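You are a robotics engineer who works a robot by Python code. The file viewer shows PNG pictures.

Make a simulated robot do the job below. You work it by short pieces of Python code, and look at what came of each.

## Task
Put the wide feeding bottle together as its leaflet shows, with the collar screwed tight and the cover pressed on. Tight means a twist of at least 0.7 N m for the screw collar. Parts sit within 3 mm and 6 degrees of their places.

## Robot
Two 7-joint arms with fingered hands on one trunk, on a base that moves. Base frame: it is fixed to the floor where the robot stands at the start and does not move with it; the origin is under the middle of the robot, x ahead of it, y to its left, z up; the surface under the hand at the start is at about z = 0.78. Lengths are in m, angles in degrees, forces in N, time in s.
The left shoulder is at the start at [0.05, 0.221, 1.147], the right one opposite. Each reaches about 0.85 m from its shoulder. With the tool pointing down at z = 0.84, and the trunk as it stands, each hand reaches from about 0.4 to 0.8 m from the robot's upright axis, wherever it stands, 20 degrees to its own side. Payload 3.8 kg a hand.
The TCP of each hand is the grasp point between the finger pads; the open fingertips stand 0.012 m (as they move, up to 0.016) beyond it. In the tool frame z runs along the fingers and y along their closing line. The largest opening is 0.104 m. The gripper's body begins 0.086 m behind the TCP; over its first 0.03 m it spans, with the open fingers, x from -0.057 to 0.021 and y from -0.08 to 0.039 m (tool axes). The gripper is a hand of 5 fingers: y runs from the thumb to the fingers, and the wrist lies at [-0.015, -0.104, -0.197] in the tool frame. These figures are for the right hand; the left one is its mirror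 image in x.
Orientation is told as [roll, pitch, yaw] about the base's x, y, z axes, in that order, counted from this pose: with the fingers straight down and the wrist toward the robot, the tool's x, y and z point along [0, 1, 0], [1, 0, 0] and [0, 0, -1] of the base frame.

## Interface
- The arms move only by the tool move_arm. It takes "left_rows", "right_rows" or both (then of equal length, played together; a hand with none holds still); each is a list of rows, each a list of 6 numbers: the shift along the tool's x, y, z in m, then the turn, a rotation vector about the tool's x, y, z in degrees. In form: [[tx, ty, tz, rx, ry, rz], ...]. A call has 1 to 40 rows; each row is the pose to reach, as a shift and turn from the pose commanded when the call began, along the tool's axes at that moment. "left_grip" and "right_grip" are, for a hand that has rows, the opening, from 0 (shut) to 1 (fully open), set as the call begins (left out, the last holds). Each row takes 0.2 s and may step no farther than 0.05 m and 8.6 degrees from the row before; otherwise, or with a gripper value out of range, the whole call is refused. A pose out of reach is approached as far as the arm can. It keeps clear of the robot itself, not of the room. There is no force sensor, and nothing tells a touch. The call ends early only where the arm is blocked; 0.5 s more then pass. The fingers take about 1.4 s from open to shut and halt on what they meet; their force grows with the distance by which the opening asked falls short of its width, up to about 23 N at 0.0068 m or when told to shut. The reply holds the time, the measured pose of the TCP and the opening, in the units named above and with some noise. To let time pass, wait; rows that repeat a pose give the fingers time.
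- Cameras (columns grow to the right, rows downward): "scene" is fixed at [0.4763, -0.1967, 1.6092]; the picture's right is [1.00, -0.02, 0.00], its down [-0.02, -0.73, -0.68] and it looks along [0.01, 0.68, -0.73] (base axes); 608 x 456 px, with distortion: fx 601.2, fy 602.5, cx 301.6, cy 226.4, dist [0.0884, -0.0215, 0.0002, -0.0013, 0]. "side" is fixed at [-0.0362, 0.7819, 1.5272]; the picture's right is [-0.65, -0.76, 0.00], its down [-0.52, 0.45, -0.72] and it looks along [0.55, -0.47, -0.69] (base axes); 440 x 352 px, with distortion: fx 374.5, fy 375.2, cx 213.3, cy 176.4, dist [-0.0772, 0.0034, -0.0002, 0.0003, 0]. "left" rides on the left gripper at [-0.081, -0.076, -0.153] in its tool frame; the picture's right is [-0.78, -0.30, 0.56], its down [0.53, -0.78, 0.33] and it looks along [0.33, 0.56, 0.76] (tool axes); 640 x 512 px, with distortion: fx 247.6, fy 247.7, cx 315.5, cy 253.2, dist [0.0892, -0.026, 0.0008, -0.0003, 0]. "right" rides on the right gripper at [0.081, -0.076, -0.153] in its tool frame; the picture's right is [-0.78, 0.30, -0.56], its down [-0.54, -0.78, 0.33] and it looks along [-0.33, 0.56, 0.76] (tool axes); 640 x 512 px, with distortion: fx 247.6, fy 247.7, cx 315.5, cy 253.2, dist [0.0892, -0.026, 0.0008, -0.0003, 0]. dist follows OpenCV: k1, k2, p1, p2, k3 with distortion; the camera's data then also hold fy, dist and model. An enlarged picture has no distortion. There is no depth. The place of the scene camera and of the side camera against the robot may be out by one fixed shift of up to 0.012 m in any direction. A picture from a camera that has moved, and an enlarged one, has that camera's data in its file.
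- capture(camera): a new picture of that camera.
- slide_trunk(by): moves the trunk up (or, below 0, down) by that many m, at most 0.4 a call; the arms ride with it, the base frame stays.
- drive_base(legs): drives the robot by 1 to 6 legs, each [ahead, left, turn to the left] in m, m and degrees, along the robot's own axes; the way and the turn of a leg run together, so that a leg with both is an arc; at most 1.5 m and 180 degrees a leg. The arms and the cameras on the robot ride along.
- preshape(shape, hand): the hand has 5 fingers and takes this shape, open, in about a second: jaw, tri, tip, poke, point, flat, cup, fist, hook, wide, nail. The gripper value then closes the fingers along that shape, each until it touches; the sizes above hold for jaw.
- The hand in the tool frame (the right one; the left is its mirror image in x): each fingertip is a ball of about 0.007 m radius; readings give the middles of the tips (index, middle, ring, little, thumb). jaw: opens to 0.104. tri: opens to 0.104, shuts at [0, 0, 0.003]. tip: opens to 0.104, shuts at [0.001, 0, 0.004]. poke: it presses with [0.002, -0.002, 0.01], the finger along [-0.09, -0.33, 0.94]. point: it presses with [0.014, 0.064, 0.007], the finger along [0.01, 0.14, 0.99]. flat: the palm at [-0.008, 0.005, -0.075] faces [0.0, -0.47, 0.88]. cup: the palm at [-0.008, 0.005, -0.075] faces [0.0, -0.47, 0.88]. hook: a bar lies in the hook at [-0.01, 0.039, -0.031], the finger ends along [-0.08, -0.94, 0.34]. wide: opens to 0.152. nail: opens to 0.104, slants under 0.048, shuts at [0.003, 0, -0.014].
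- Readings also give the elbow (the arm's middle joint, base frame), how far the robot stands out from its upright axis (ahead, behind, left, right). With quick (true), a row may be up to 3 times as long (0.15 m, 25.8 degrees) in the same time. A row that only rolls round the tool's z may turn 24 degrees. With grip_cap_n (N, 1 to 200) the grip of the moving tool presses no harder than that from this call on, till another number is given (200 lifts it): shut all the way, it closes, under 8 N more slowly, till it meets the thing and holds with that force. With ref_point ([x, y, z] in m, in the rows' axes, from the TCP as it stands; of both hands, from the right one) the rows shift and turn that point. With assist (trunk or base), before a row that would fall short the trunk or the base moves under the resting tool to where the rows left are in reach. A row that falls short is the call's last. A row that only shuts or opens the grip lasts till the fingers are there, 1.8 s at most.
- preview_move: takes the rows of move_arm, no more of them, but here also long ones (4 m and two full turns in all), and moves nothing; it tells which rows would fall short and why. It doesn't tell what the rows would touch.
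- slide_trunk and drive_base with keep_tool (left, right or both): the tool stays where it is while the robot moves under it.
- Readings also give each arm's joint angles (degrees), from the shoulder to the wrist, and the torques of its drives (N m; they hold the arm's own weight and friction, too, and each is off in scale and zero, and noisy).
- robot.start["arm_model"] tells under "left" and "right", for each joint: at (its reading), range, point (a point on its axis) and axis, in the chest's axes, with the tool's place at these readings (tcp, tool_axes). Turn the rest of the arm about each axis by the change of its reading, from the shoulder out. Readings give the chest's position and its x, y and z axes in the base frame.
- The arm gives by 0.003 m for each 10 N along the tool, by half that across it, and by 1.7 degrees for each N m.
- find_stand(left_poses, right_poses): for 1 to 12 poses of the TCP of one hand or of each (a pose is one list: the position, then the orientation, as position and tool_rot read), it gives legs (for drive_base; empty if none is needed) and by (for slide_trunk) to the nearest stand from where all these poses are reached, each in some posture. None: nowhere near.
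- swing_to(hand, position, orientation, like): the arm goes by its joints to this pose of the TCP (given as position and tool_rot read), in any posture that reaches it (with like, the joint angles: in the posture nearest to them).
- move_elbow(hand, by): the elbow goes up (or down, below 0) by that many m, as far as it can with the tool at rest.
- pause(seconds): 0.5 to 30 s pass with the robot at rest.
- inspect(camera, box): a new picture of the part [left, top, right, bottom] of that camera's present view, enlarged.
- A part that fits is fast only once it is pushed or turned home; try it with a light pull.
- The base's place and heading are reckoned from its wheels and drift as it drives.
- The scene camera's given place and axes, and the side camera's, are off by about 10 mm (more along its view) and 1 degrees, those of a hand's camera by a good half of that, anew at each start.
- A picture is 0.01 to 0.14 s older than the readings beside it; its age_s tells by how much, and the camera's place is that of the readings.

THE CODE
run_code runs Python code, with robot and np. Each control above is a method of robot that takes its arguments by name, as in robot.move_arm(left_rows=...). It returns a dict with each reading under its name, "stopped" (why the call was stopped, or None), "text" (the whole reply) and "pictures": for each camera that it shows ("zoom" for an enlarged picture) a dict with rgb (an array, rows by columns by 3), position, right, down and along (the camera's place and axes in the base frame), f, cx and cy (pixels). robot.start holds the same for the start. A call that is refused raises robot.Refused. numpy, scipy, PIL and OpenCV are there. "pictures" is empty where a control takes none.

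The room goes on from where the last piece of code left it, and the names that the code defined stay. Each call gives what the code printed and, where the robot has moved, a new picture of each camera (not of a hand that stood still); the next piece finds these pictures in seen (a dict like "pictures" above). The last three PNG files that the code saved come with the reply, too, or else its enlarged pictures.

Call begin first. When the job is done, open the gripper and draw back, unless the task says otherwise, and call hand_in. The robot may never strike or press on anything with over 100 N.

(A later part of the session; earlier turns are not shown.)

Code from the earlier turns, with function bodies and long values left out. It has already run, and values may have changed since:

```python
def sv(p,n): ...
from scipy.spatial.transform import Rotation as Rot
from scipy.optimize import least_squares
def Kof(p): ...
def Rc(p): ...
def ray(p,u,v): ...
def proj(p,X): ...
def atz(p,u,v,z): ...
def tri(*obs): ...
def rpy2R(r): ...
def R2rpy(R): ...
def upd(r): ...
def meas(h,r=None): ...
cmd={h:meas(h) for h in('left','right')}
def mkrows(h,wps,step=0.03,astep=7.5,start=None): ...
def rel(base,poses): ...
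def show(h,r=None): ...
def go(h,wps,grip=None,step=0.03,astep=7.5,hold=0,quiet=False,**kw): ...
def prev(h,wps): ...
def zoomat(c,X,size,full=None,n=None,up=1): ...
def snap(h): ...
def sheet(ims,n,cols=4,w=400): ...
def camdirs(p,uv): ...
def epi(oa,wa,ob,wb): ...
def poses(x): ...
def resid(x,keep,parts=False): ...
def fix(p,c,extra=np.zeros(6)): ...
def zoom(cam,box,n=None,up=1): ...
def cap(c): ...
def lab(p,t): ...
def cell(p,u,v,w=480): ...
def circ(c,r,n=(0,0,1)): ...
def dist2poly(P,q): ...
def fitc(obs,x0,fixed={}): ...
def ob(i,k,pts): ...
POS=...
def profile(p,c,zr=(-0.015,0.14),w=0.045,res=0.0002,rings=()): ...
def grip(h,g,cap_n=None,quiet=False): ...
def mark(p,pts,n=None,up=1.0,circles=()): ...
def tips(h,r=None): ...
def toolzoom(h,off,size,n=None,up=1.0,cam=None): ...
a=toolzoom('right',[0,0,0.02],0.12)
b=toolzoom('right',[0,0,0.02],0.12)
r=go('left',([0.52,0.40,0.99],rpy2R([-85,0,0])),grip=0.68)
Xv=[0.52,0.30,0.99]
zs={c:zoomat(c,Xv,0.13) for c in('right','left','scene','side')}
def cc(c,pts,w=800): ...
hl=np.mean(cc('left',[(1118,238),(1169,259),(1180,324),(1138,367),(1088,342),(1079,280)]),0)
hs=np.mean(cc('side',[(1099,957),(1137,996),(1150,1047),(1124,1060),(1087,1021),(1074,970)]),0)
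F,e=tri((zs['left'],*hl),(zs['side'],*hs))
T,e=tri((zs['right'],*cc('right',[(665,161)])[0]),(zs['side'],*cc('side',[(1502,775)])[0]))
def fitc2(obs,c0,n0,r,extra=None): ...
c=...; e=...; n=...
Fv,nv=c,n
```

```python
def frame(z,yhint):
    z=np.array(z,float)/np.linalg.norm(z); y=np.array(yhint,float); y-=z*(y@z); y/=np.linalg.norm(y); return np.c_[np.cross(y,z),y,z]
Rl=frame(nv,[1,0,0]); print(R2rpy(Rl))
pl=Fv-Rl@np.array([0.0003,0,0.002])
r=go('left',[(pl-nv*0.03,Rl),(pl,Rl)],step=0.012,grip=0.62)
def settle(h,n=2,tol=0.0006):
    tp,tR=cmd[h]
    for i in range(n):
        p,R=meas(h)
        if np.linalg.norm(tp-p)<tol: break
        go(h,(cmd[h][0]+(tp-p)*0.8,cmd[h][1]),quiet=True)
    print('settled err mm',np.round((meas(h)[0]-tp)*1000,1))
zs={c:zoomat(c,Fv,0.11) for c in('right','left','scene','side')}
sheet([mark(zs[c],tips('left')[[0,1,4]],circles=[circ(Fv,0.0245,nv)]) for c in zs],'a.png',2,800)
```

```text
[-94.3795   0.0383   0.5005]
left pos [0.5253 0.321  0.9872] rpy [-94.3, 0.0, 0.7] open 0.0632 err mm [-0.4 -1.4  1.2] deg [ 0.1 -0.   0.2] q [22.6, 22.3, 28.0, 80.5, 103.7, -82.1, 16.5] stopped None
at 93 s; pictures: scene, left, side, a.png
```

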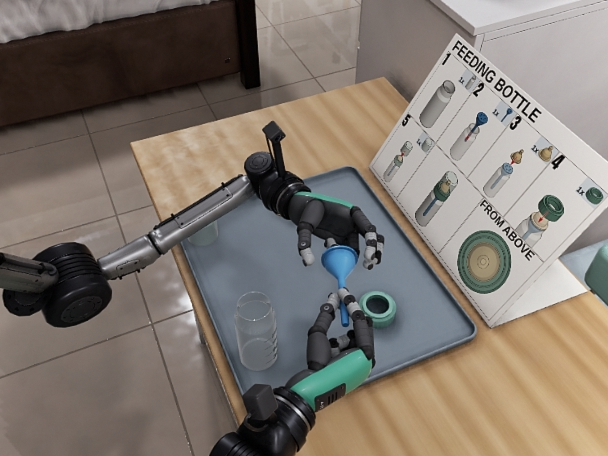

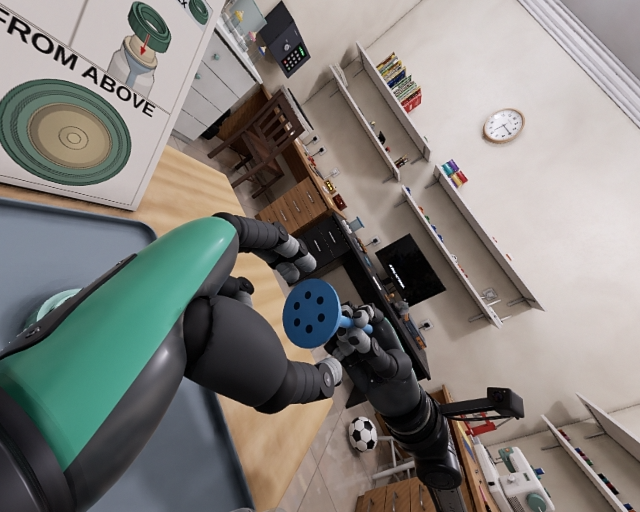

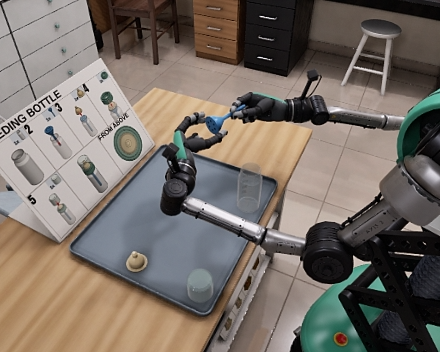

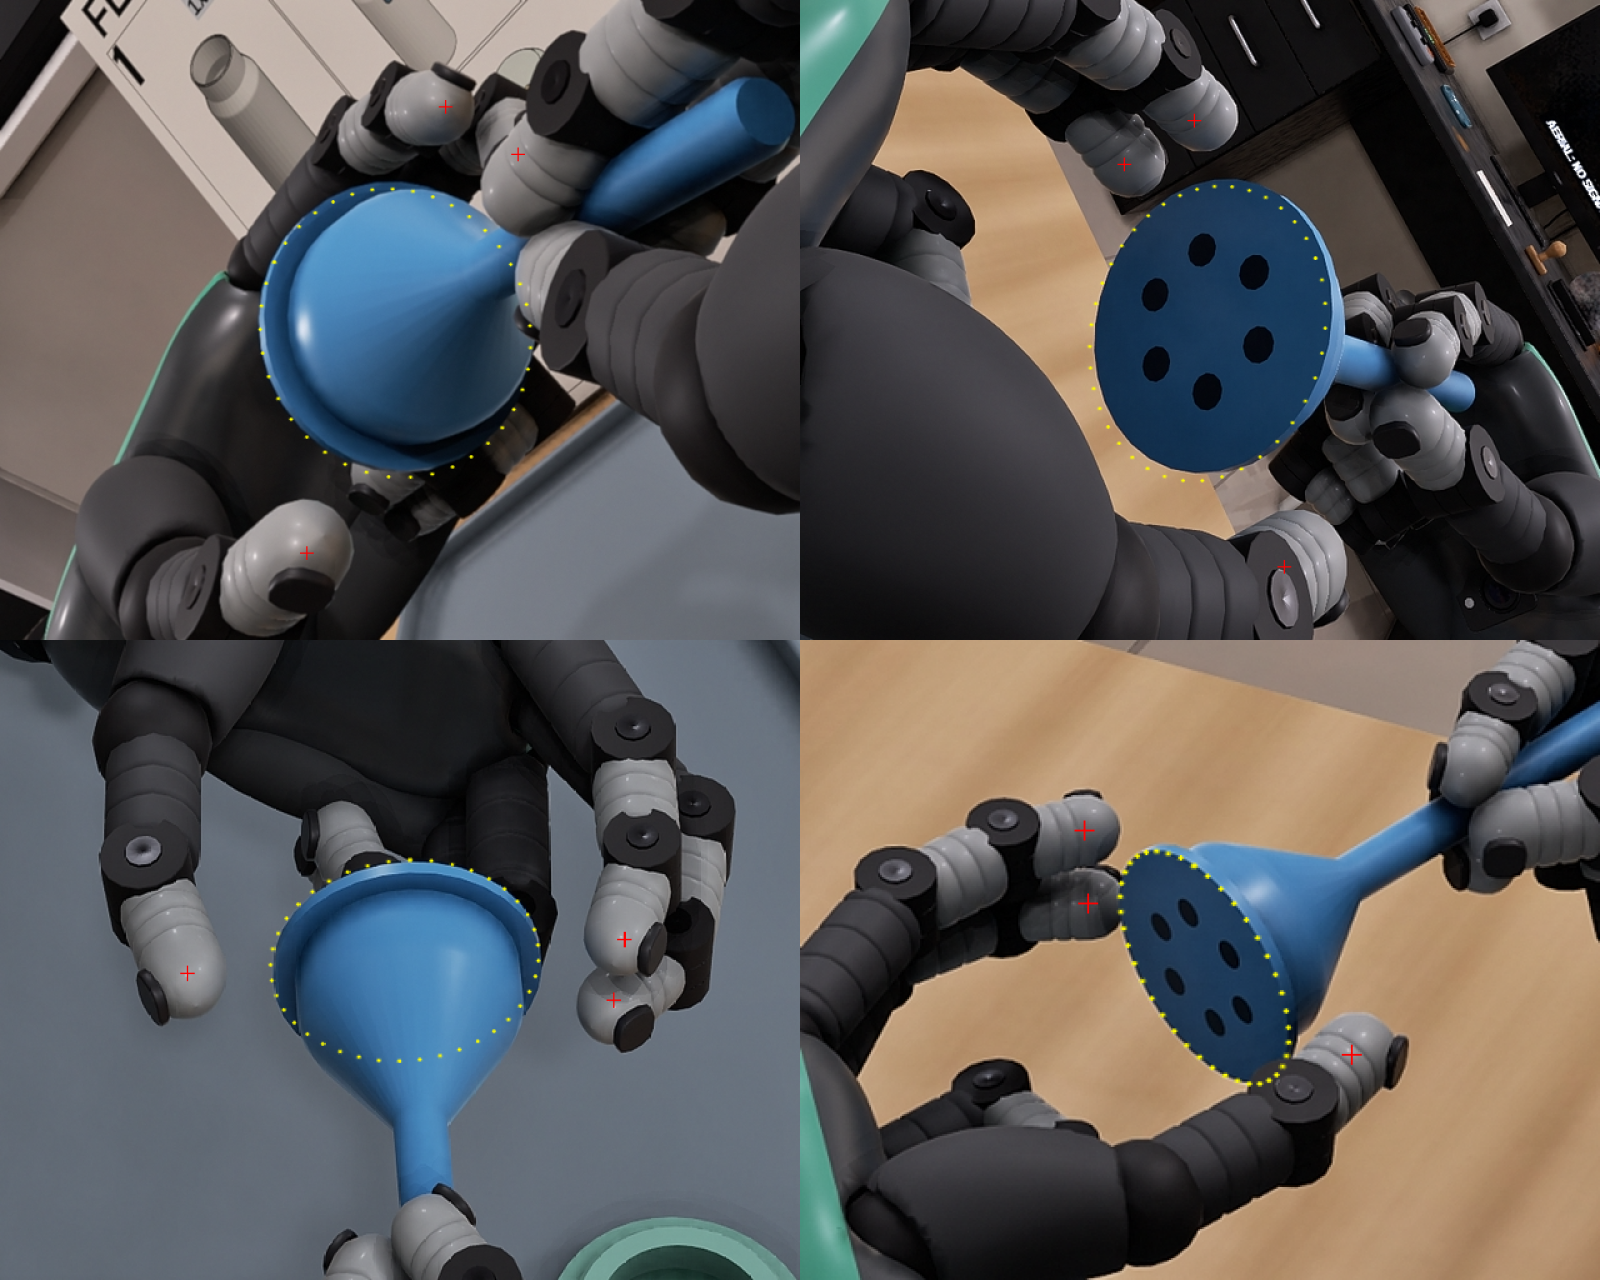

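```python
r=go('left',(pl+[0.0003,0.0008,-0.001],Rl))
grip('left',0.52)
r=grip('left',0,cap_n=10); r=upd(robot.pause(seconds=0.7)); print(r['left_opening'],r['left_fingertips']);show('left');show('right')
zs={c:zoomat(c,Fv,0.11) for c in('right','left','scene','side')}
sheet([mark(zs[c],tips('left')[[0,1,4]],circles=[circ(Fv,0.0245,nv)]) for c in zs],'a.png',2,800)
```

```text
left pos [0.5265 0.3216 0.9867] rpy [-94.3, 0.0, 0.7] open 0.0632 err mm [ 0.5 -1.6  1.7] deg [ 0.1 -0.   0.2] q [22.8, 22.4, 28.1, 80.0, 103.7, -82.2, 16.3] stopped None
left g 0.52 open 0.0524 [[-7.8, 33.8, 3.8], [8.6, 32.9, 3.7], [25.2, -6.6, -56.4], [35.0, -8.5, -62.0], [-0.1, -32.6, 2.7]] None
left g 0 open 0.0403 [[-10.2, 26.9, 3.2], [9.0, 27.3, 4.1], [25.2, -6.9, -59.6], [35.9, -6.8, -65.8], [0.6, -28.5, 3.1]] None
0.0407 [[-0.0102, 0.0269, 0.0032], [0.009, 0.0273, 0.0041], [0.0248, -0.0061, -0.0649], [0.0368, -0.0057, -0.07], [0.0006, -0.0285, 0.0031]]
left pos [0.5265 0.3212 0.9868] rpy [-94.3, -0.1, 0.6] open 0.0407 err mm [ 0.5 -2.   1.8] deg [ 0.1 -0.1  0.1] q [22.8, 22.4, 28.0, 80.0, 103.7, -82.2, 16.3] stopped None
right pos [0.5195 0.2496 0.9903] rpy [91.9, 0.0, 0.0] open 0.0 err mm [-0.5 -0.4  0.3] deg [-0.1  0.   0. ] q [39.5, 1.4, -52.8, 86.1, -161.8, 12.8, -80.8] stopped None
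at 97 s; pictures: scene, left, side, a.png
```

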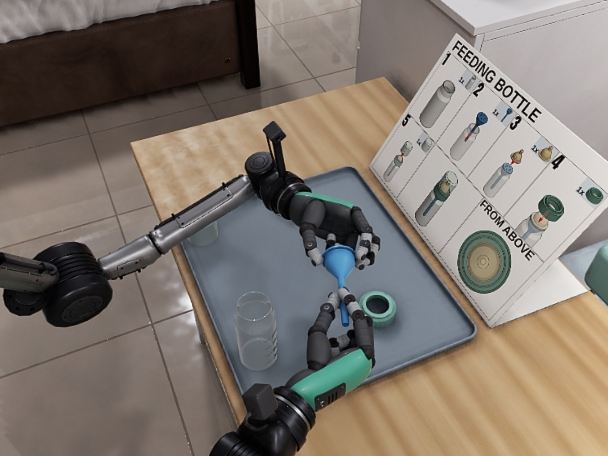

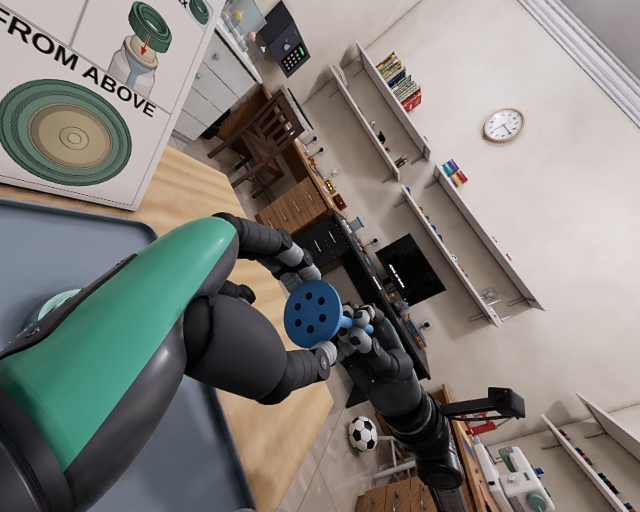

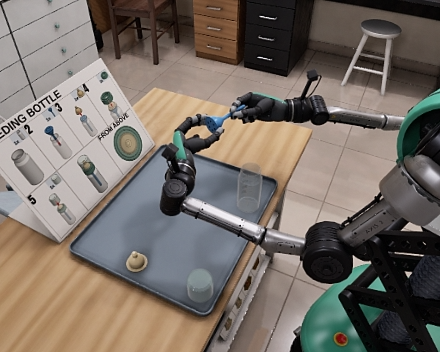

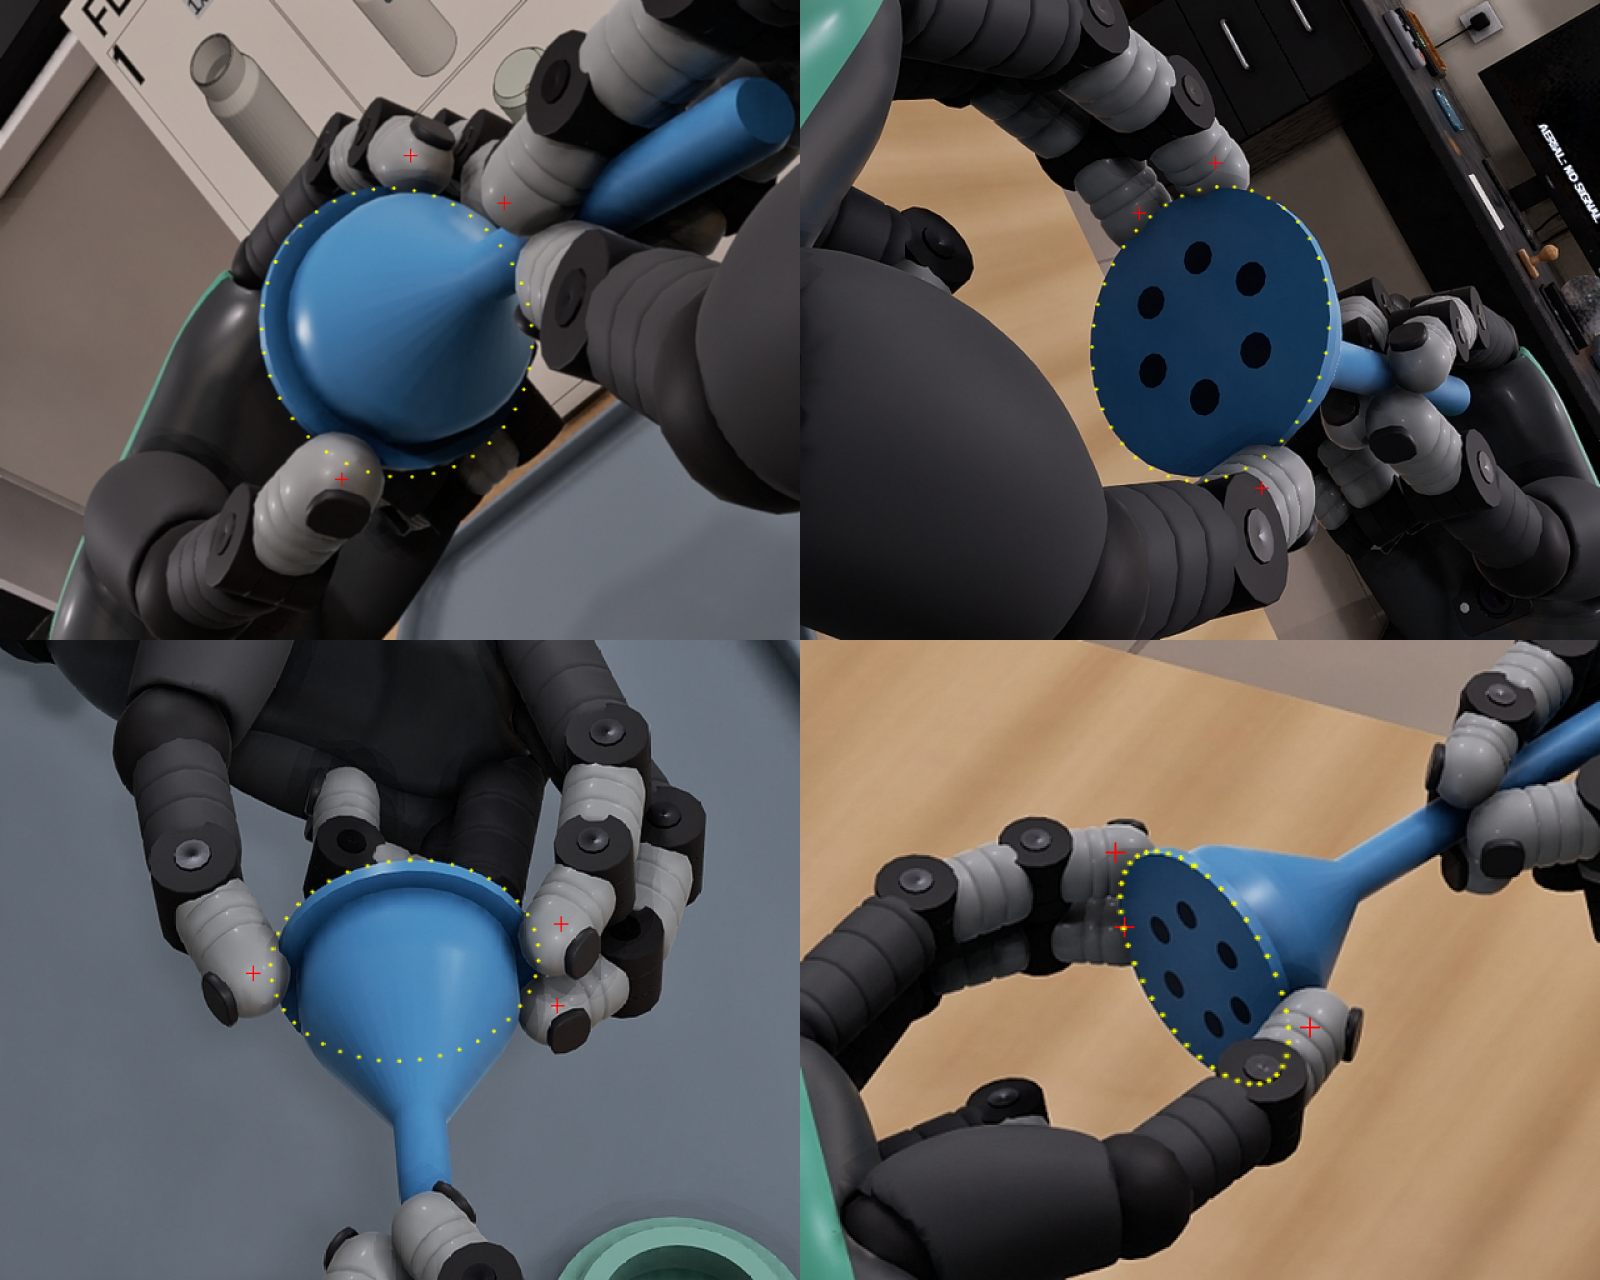

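```python
grip('right',0.35)
a=zoomat('scene',Fv,0.16)
p,R=cmd['right']
r=go('right',(p+[0,-0.07,0.005],R),step=0.02)
zs={c:zoomat(c,Fv+nv*0.05,0.15) for c in('right','left','scene','side')}
sheet([mark(zs[c],[Fv+nv*0.11],circles=[circ(Fv,0.0245,nv)]) for c in zs],'a.png',2,800)
```

```text
right g 0.35 open 0.0389 [[7.6, 26.2, 4.0], [-9.1, 27.1, 4.1], [-24.7, -7.3, -56.8], [-35.8, -8.2, -62.5], [0.4, -25.7, 3.3]] None
right pos [0.5196 0.1792 0.9948] rpy [91.8, -0.1, -0.1] open 0.0381 err mm [-0.4 -0.8 -0.2] deg [-0.2 -0.1 -0.1] q [36.5, 12.7, -49.2, 97.3, -146.7, 14.6, -91.3] stopped None
at 99 s; pictures: scene, right, left, side, a.png
```

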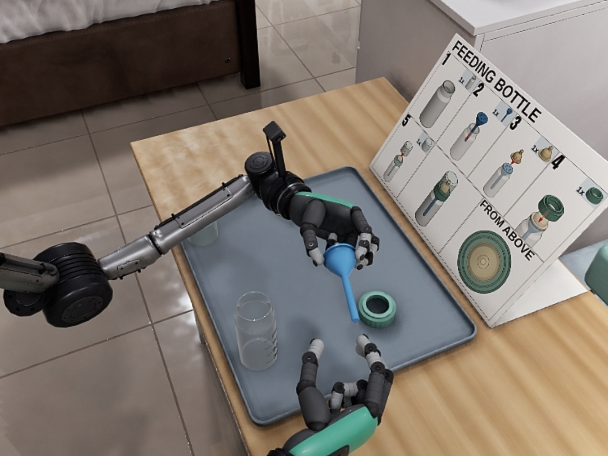

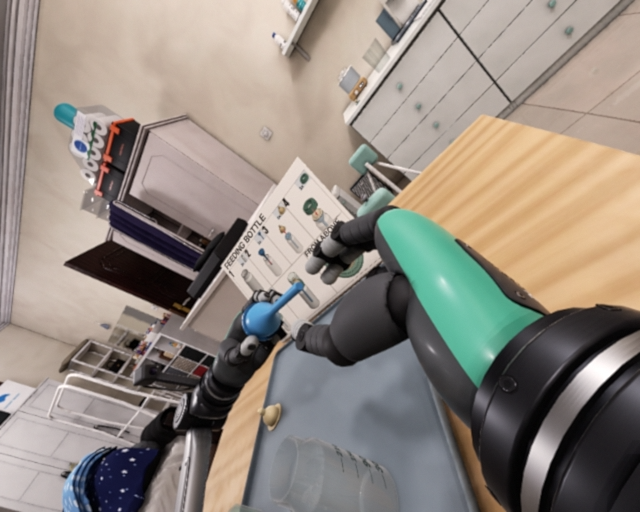

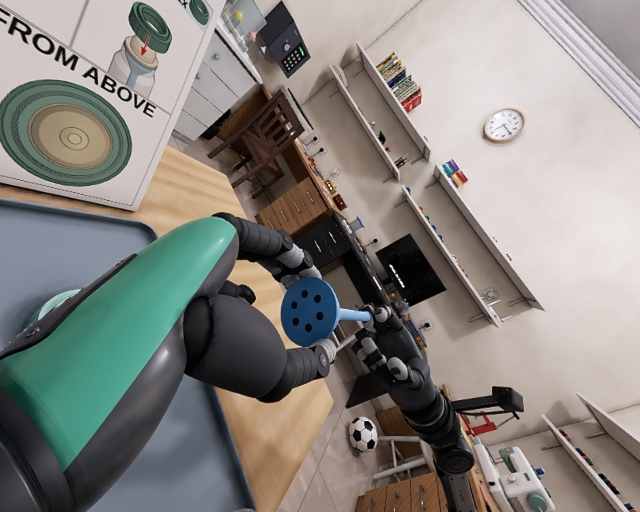

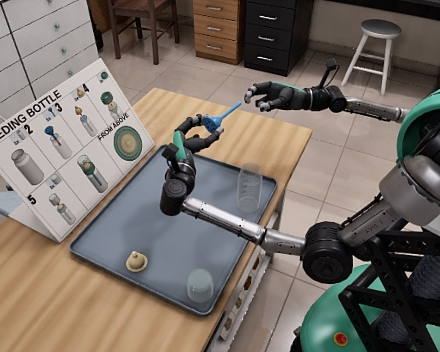

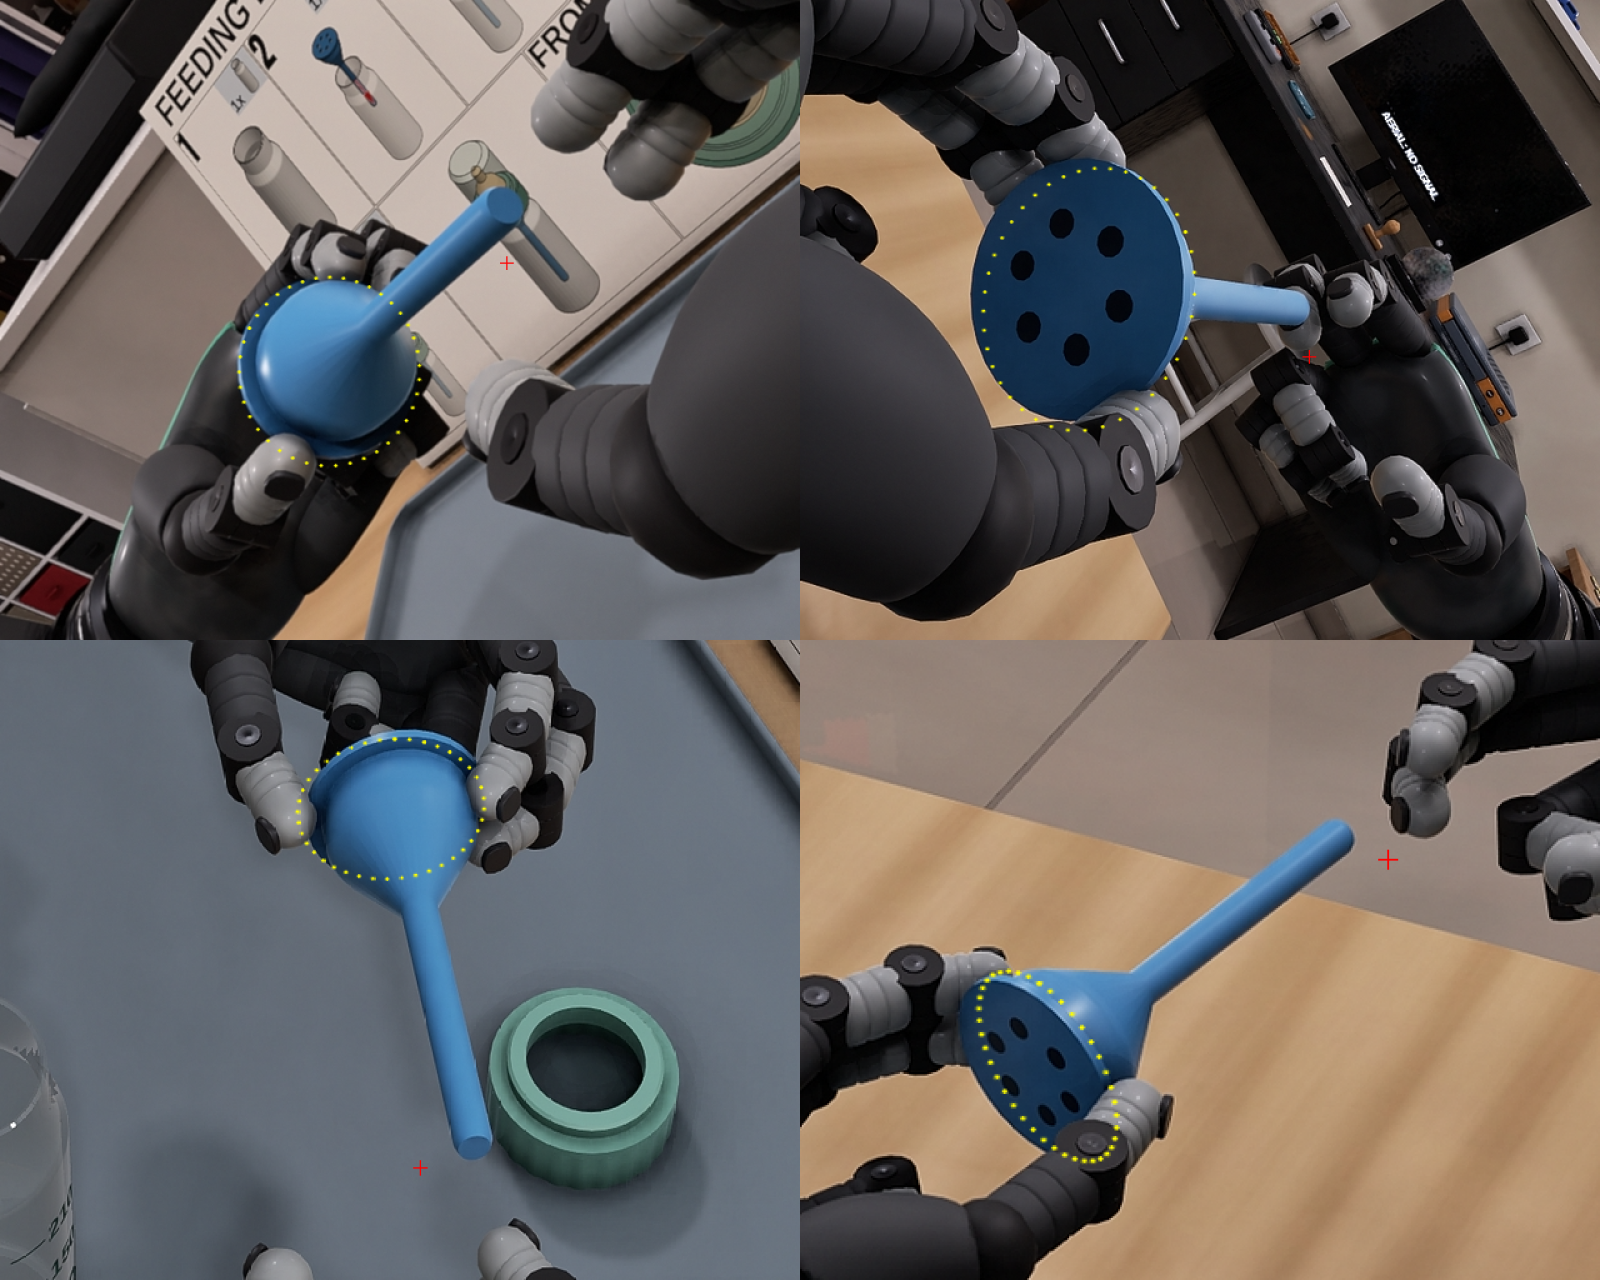

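```python
B=POS['bottle']
def pv1(h,wps): 
    t=prev(h,wps); return ' | '.join(l for l in t.split('\n') if 'fingertips' not in l)
for o in ([90,0,0],[80,0,0],[80,0,-15],[80,0,15],[80,0,30]):
    R=rpy2R(o); p=B+[0,0,0.072]
    print(o,pv1('right',[(p-R[:,2]*0.1+[0,0,0.03],R),(p,R)]))
for yaw in (-90,-60,-30,0,30,60,90):
    R=rpy2R([0,0,yaw]); p=B+[0,0,0.135]
    print(yaw,pv1('left',[([0.47,0.38,1.07],rpy2R([0,0,0])),(p+[0,0,0.13],rpy2R([0,0,0])),(p,rpy2R([0,0,0])),(p,R)]))
```

```text
[90, 0, 0] every row is in reach
[80, 0, 0] right hand would fall short: row 4 (row 4: the arm would meet the robot's body; short by 0.012 m and 0.0 degrees; another posture of the arm reaches the last pose; with assist the robot looks for a place from which the rows are in reach)
[80, 0, -15] right hand would fall short: row 2, 3, 4 (row 2: the arm would meet the robot's body; short by 0.071 m and 8.0 degrees; another posture of the arm reaches the last pose; with assist the robot looks for a place from which the rows are in reach)
[80, 0, 15] every row is in reach
[80, 0, 30] every row is in reach
-90 every row is in reach
-60 every row is in reach
-30 every row is in reach
0 every row is in reach
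30 every row is in reach
60 every row is in reach
90 every row is in reach
at 99 s; pictures: scene, side
```

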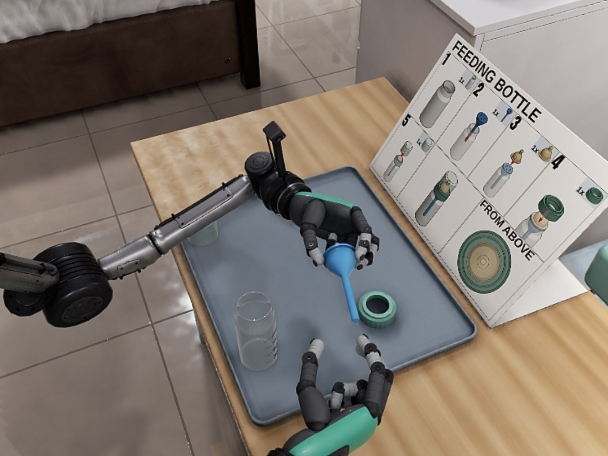

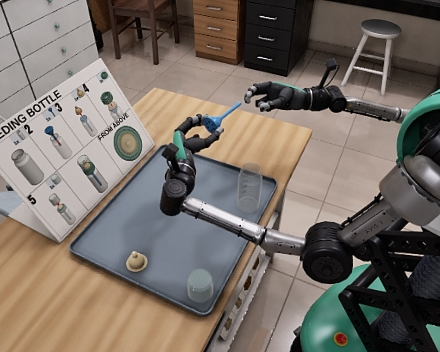

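```python
Rr=rpy2R([85,0,15]); pr=B+[0,0,0.076]
r=go('right',[([0.48,0.15,0.96],rpy2R([88,0,10])),(pr-Rr[:,2]*0.09+[0,0,0.01],Rr)],grip=1.0);print(r['right_elbow'])
r=go('left',[([0.49,0.36,1.06],rpy2R([-30,0,0])),([B[0],B[1],1.055],rpy2R([0,0,0]))],astep=5);print(r['left_elbow'],r['left_fingertips'])
p,R=meas('left')
zs={c:zoomat(c,p+R[:,2]*0.06,0.17) for c in('right','left','scene','side')}
sheet([mark(zs[c],[]) if zs[c] else None for c in zs],'a.png',2,800)
```

```text
right pos [0.4317 0.2089 0.8775] rpy [84.9, 0.0, 15.1] open 0.0964 err mm [-0.2 -2.3 -0.3] deg [-0.1 -0.   0.1] q [49.9, 21.1, -79.6, 90.2, -132.2, -4.0, -95.0] stopped None
[0.2413, -0.2994, 0.9488]
left pos [0.4077 0.2965 1.0556] rpy [0.0, 0.0, 0.1] open 0.0374 err mm [-1.  -1.3  0.6] deg [0.  0.  0.1] q [25.5, 66.2, 10.8, 136.0, 67.4, -99.3, 38.0] stopped None
[0.1129, 0.4917, 1.0536] [[-0.0087, 0.0239, 0.0042], [0.0097, 0.0253, 0.0039], [0.0242, -0.0041, -0.066], [0.0371, -0.0064, -0.0706], [-0.0001, -0.0274, 0.0037]]
at 109 s; pictures: scene, right, left, side, a.png
```

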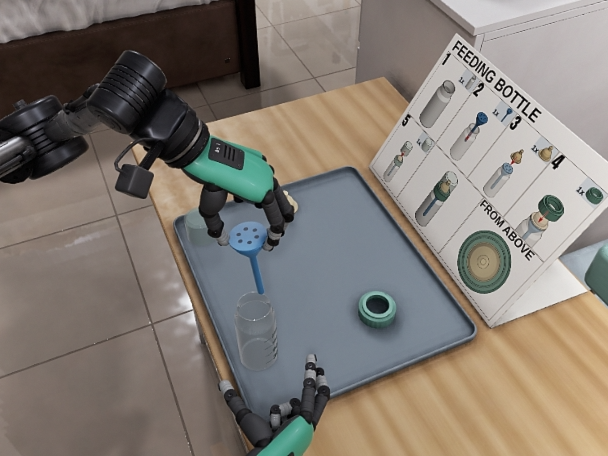

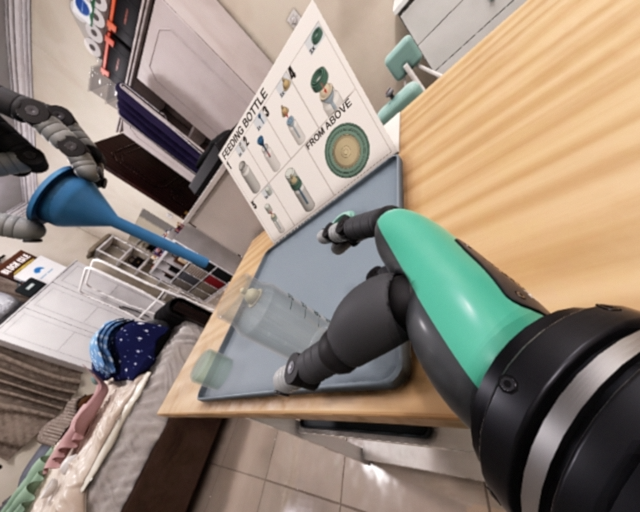

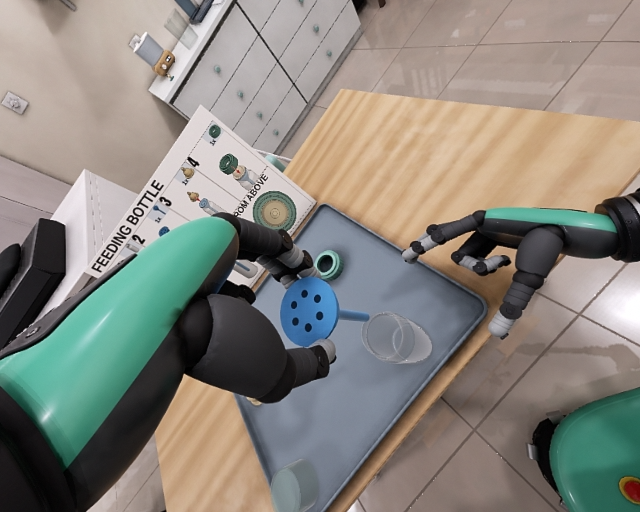

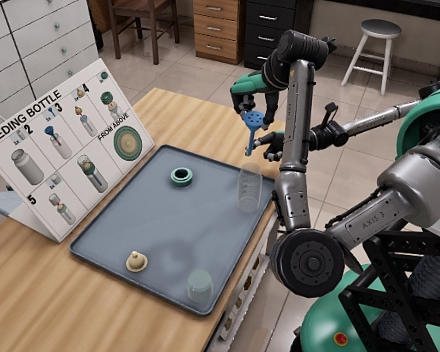

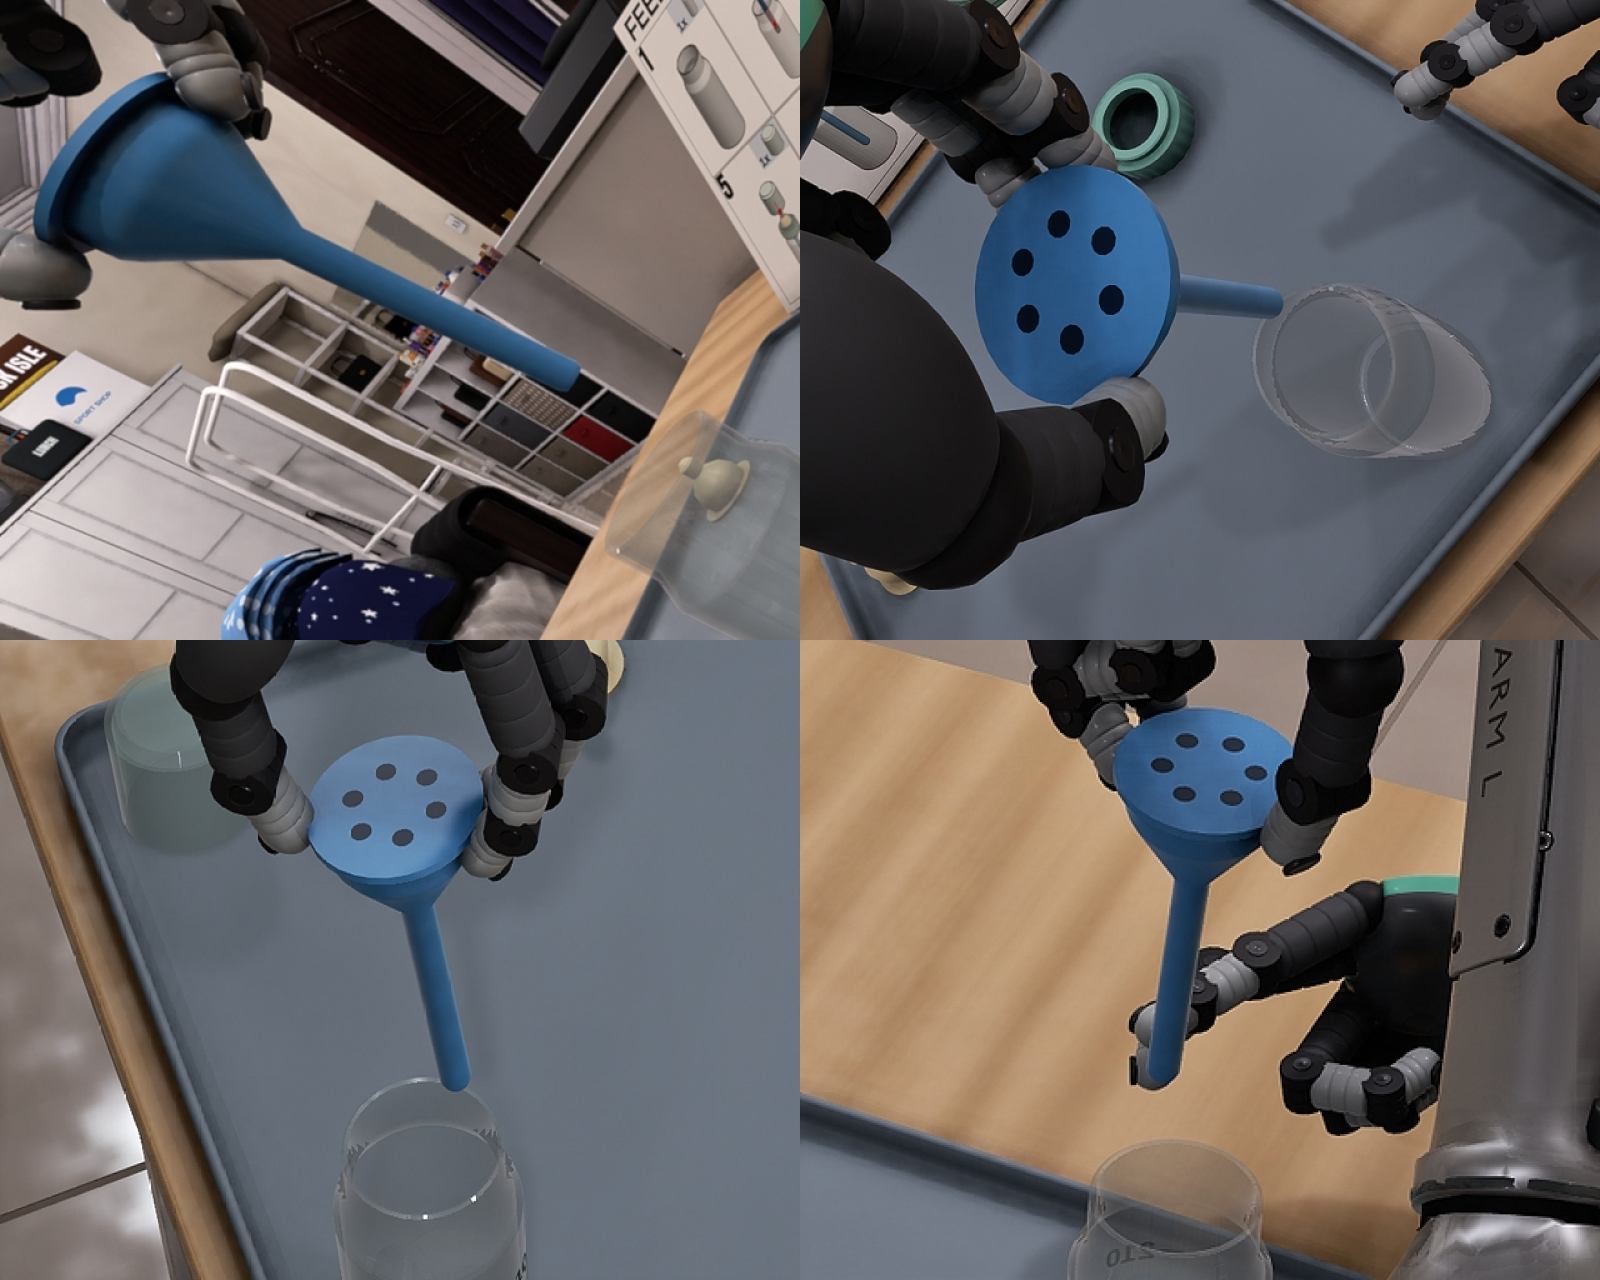

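```python
hl=np.mean(cc('left',[(1059,223),(1103,240),(1111,300),(1072,339),(1028,318),(1022,262)]),0)
hc=np.mean(cc('scene',[(385,772),(423,777),(436,810),(402,837),(361,831),(352,799)]),0)
hs=np.mean(cc('side',[(1187,740),(1233,744),(1256,773),(1231,798),(1184,794),(1162,765)]),0)
F,e=tri((zs['left'],*hl),(zs['side'],*hs),(zs['scene'],*hc)); print(F,e)
T,e=tri((zs['right'],*cc('right',[(574,377)])[0]),(zs['side'],*cc('side',[(1162,1076)])[0]),(zs['scene'],*cc('scene',[(456,1080)])[0]),(zs['left'],*cc('left',[(1273,303)])[0]));print(T,e,np.linalg.norm(F-T))
p,R=meas('left'); n=(T-F)/np.linalg.norm(T-F); Ft=R.T@(F-p); nt=R.T@n; print(Ft,nt)
def align(R,nt,target=(0,0,-1)):
    n=R@nt; ax=np.cross(n,target); s=np.linalg.norm(ax); return Rot.from_rotvec(ax/s*np.arcsin(s)).as_matrix()@R
Rl=align(rpy2R([0,0,0]),nt); print(R2rpy(Rl))
def vent_at(z): return np.array([B[0],B[1],z])-Rl@Ft
r=go('left',[(vent_at(1.05),Rl)],astep=4)
r=go('left',[(vent_at(0.955),Rl)],step=0.015)
C=np.array([B[0],B[1],0.92])
zs={c:zoomat(c,C,0.13) for c in('right','left','scene','side')}
sheet([mark(zs[c],[[B[0],B[1],0.955-0.11]],circles=[circ([B[0],B[1],0.955],0.0245),circ([B[0],B[1],0.912],0.0245)]) if zs[c] else None for c in zs],'a.png',2,800)
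```

```text
[0.4098 0.2962 1.0584] [0.0006, 0.0004, 0.0006]
[0.4205 0.2933 0.9486] [0.0012, 0.0014, 0.0003, 0.0015] 0.11036079804287298
[-0.0003  0.0021 -0.0028] [-0.0264  0.0967  0.995 ]
[1.5183 5.5471 0.0736]
left pos [0.406  0.2974 1.048 ] rpy [1.7, 5.4, 0.1] open 0.0378 err mm [-0.3 -0.8  0.6] deg [ 0.2 -0.1  0. ] q [33.8, 73.5, -0.2, 133.2, 72.9, -97.9, 40.3] stopped None
left pos [0.4059 0.2971 0.952 ] rpy [1.7, 5.4, 0.1] open 0.0378 err mm [-0.4 -1.1 -0.4] deg [ 0.2 -0.1  0. ] q [6.5, 67.1, 9.4, 136.7, 57.6, -88.4, 37.9] stopped None
at 118 s; pictures: scene, left, side, a.png
```

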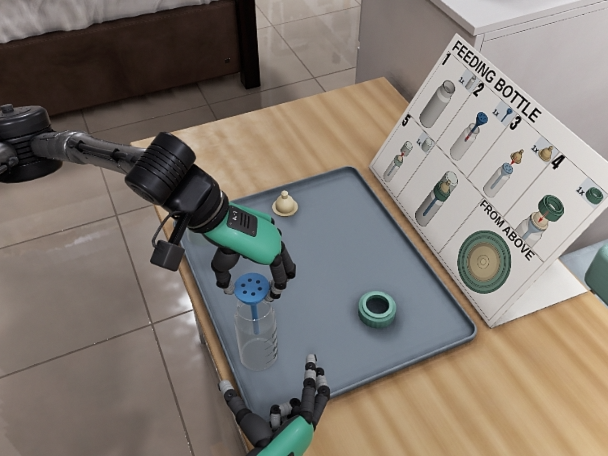

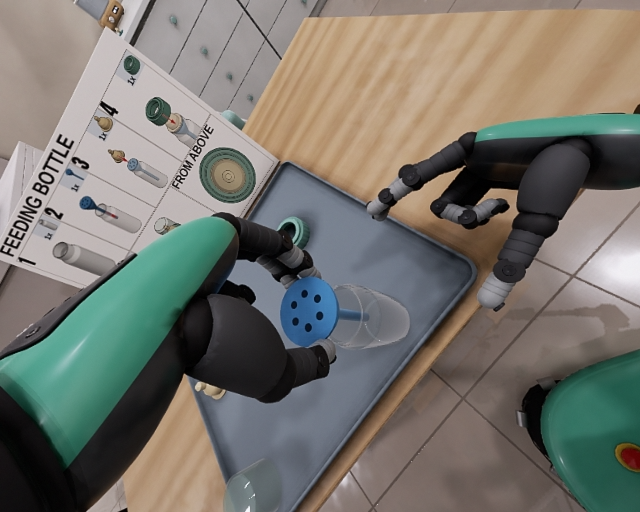

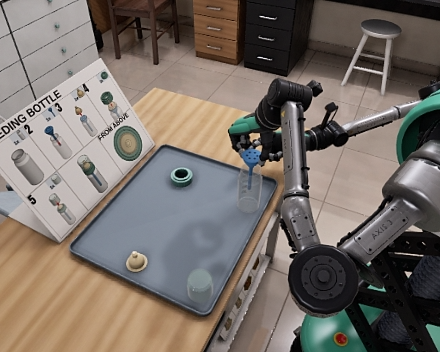

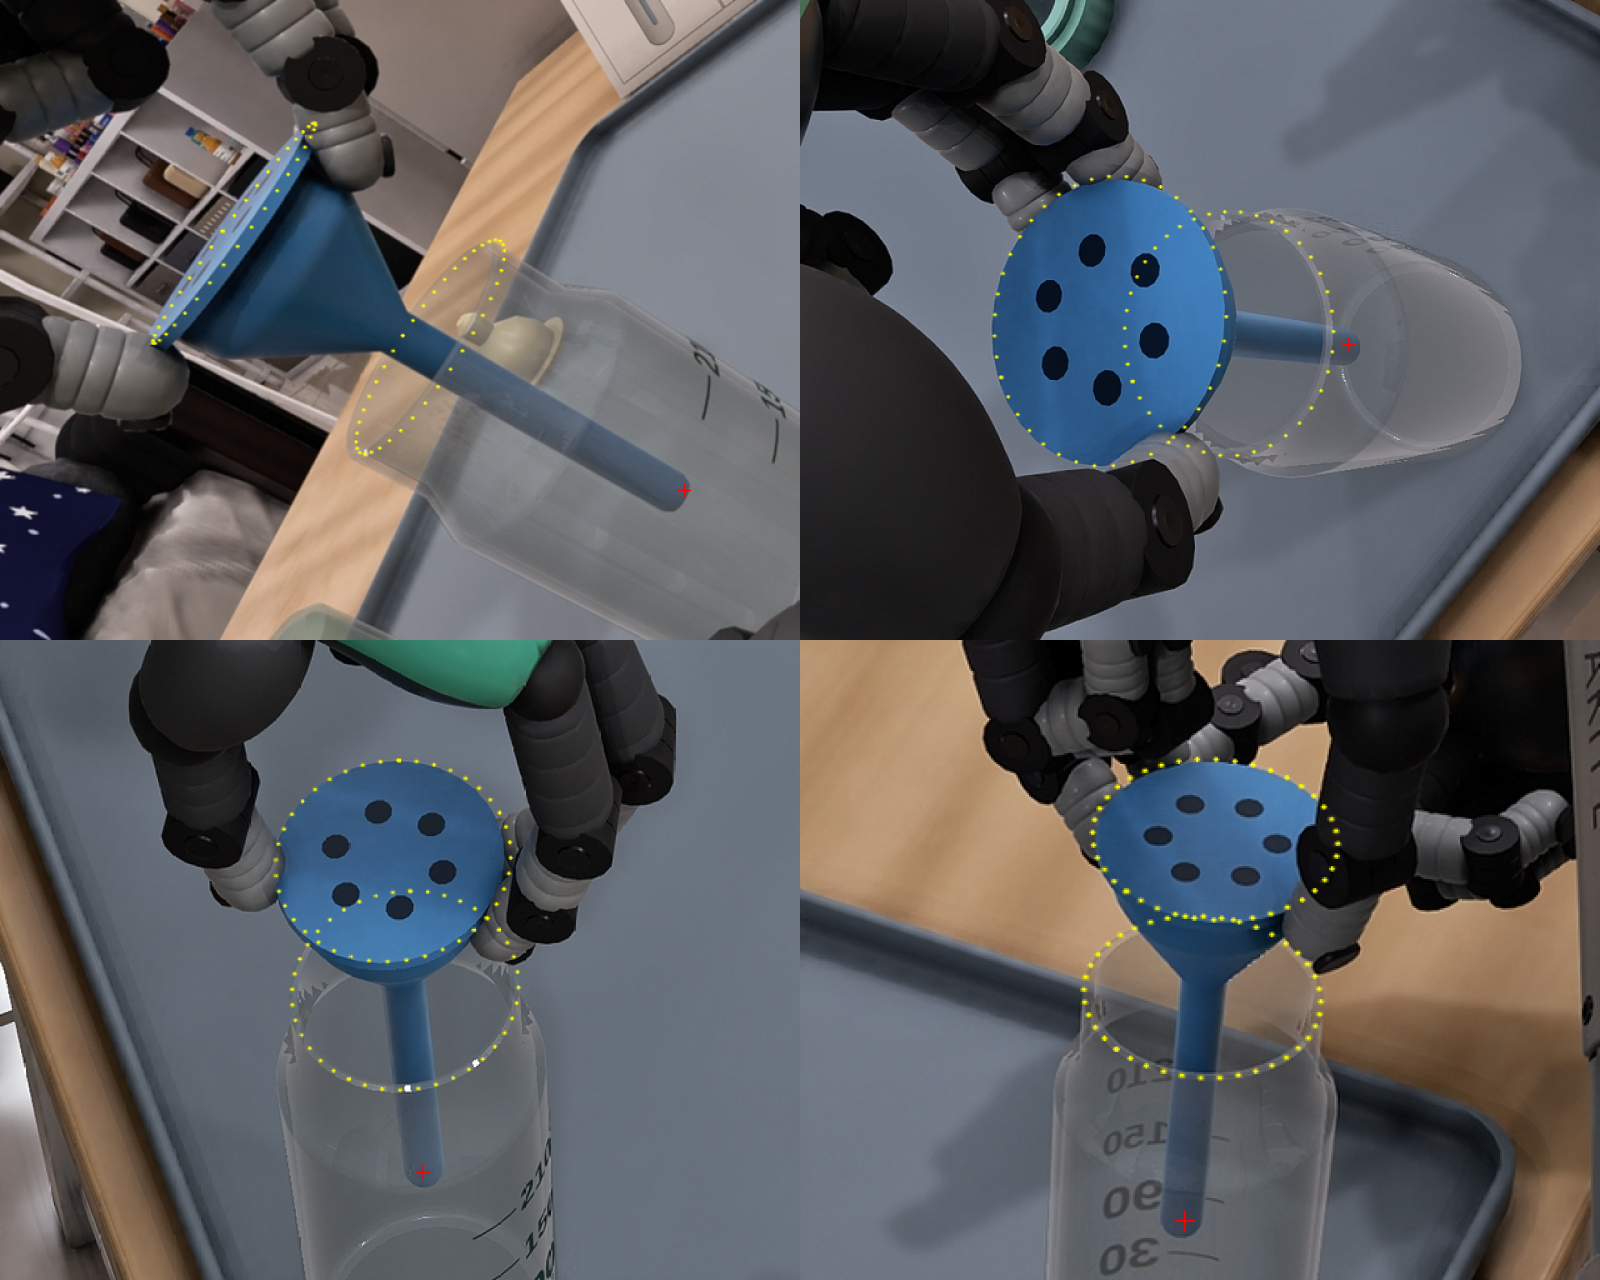

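```python
r=go('left',[(vent_at(0.931)+[0.0004,0.0007,0],Rl)],step=0.006)
def look4(C,size,circles=(),pts=(),n='a.png',cams=('right','left','scene','side')):
    global zs
    zs={c:zoomat(c,C,size) for c in cams}
    sheet([mark(zs[c],pts,circles=circles) if zs[c] else None for c in zs],n,2,800)
look4([B[0],B[1],0.915],0.09,[circ([B[0],B[1],0.912],0.0245)])
```

```text
left pos [0.4076 0.297  0.929 ] rpy [1.7, 5.3, 0.1] open 0.0374 err mm [ 0.9 -1.9  0.6] deg [ 0.2 -0.2  0. ] q [2.4, 65.5, 9.2, 136.6, 53.7, -85.8, 37.3] stopped None
at 125 s; pictures: scene, left, side, a.png
```

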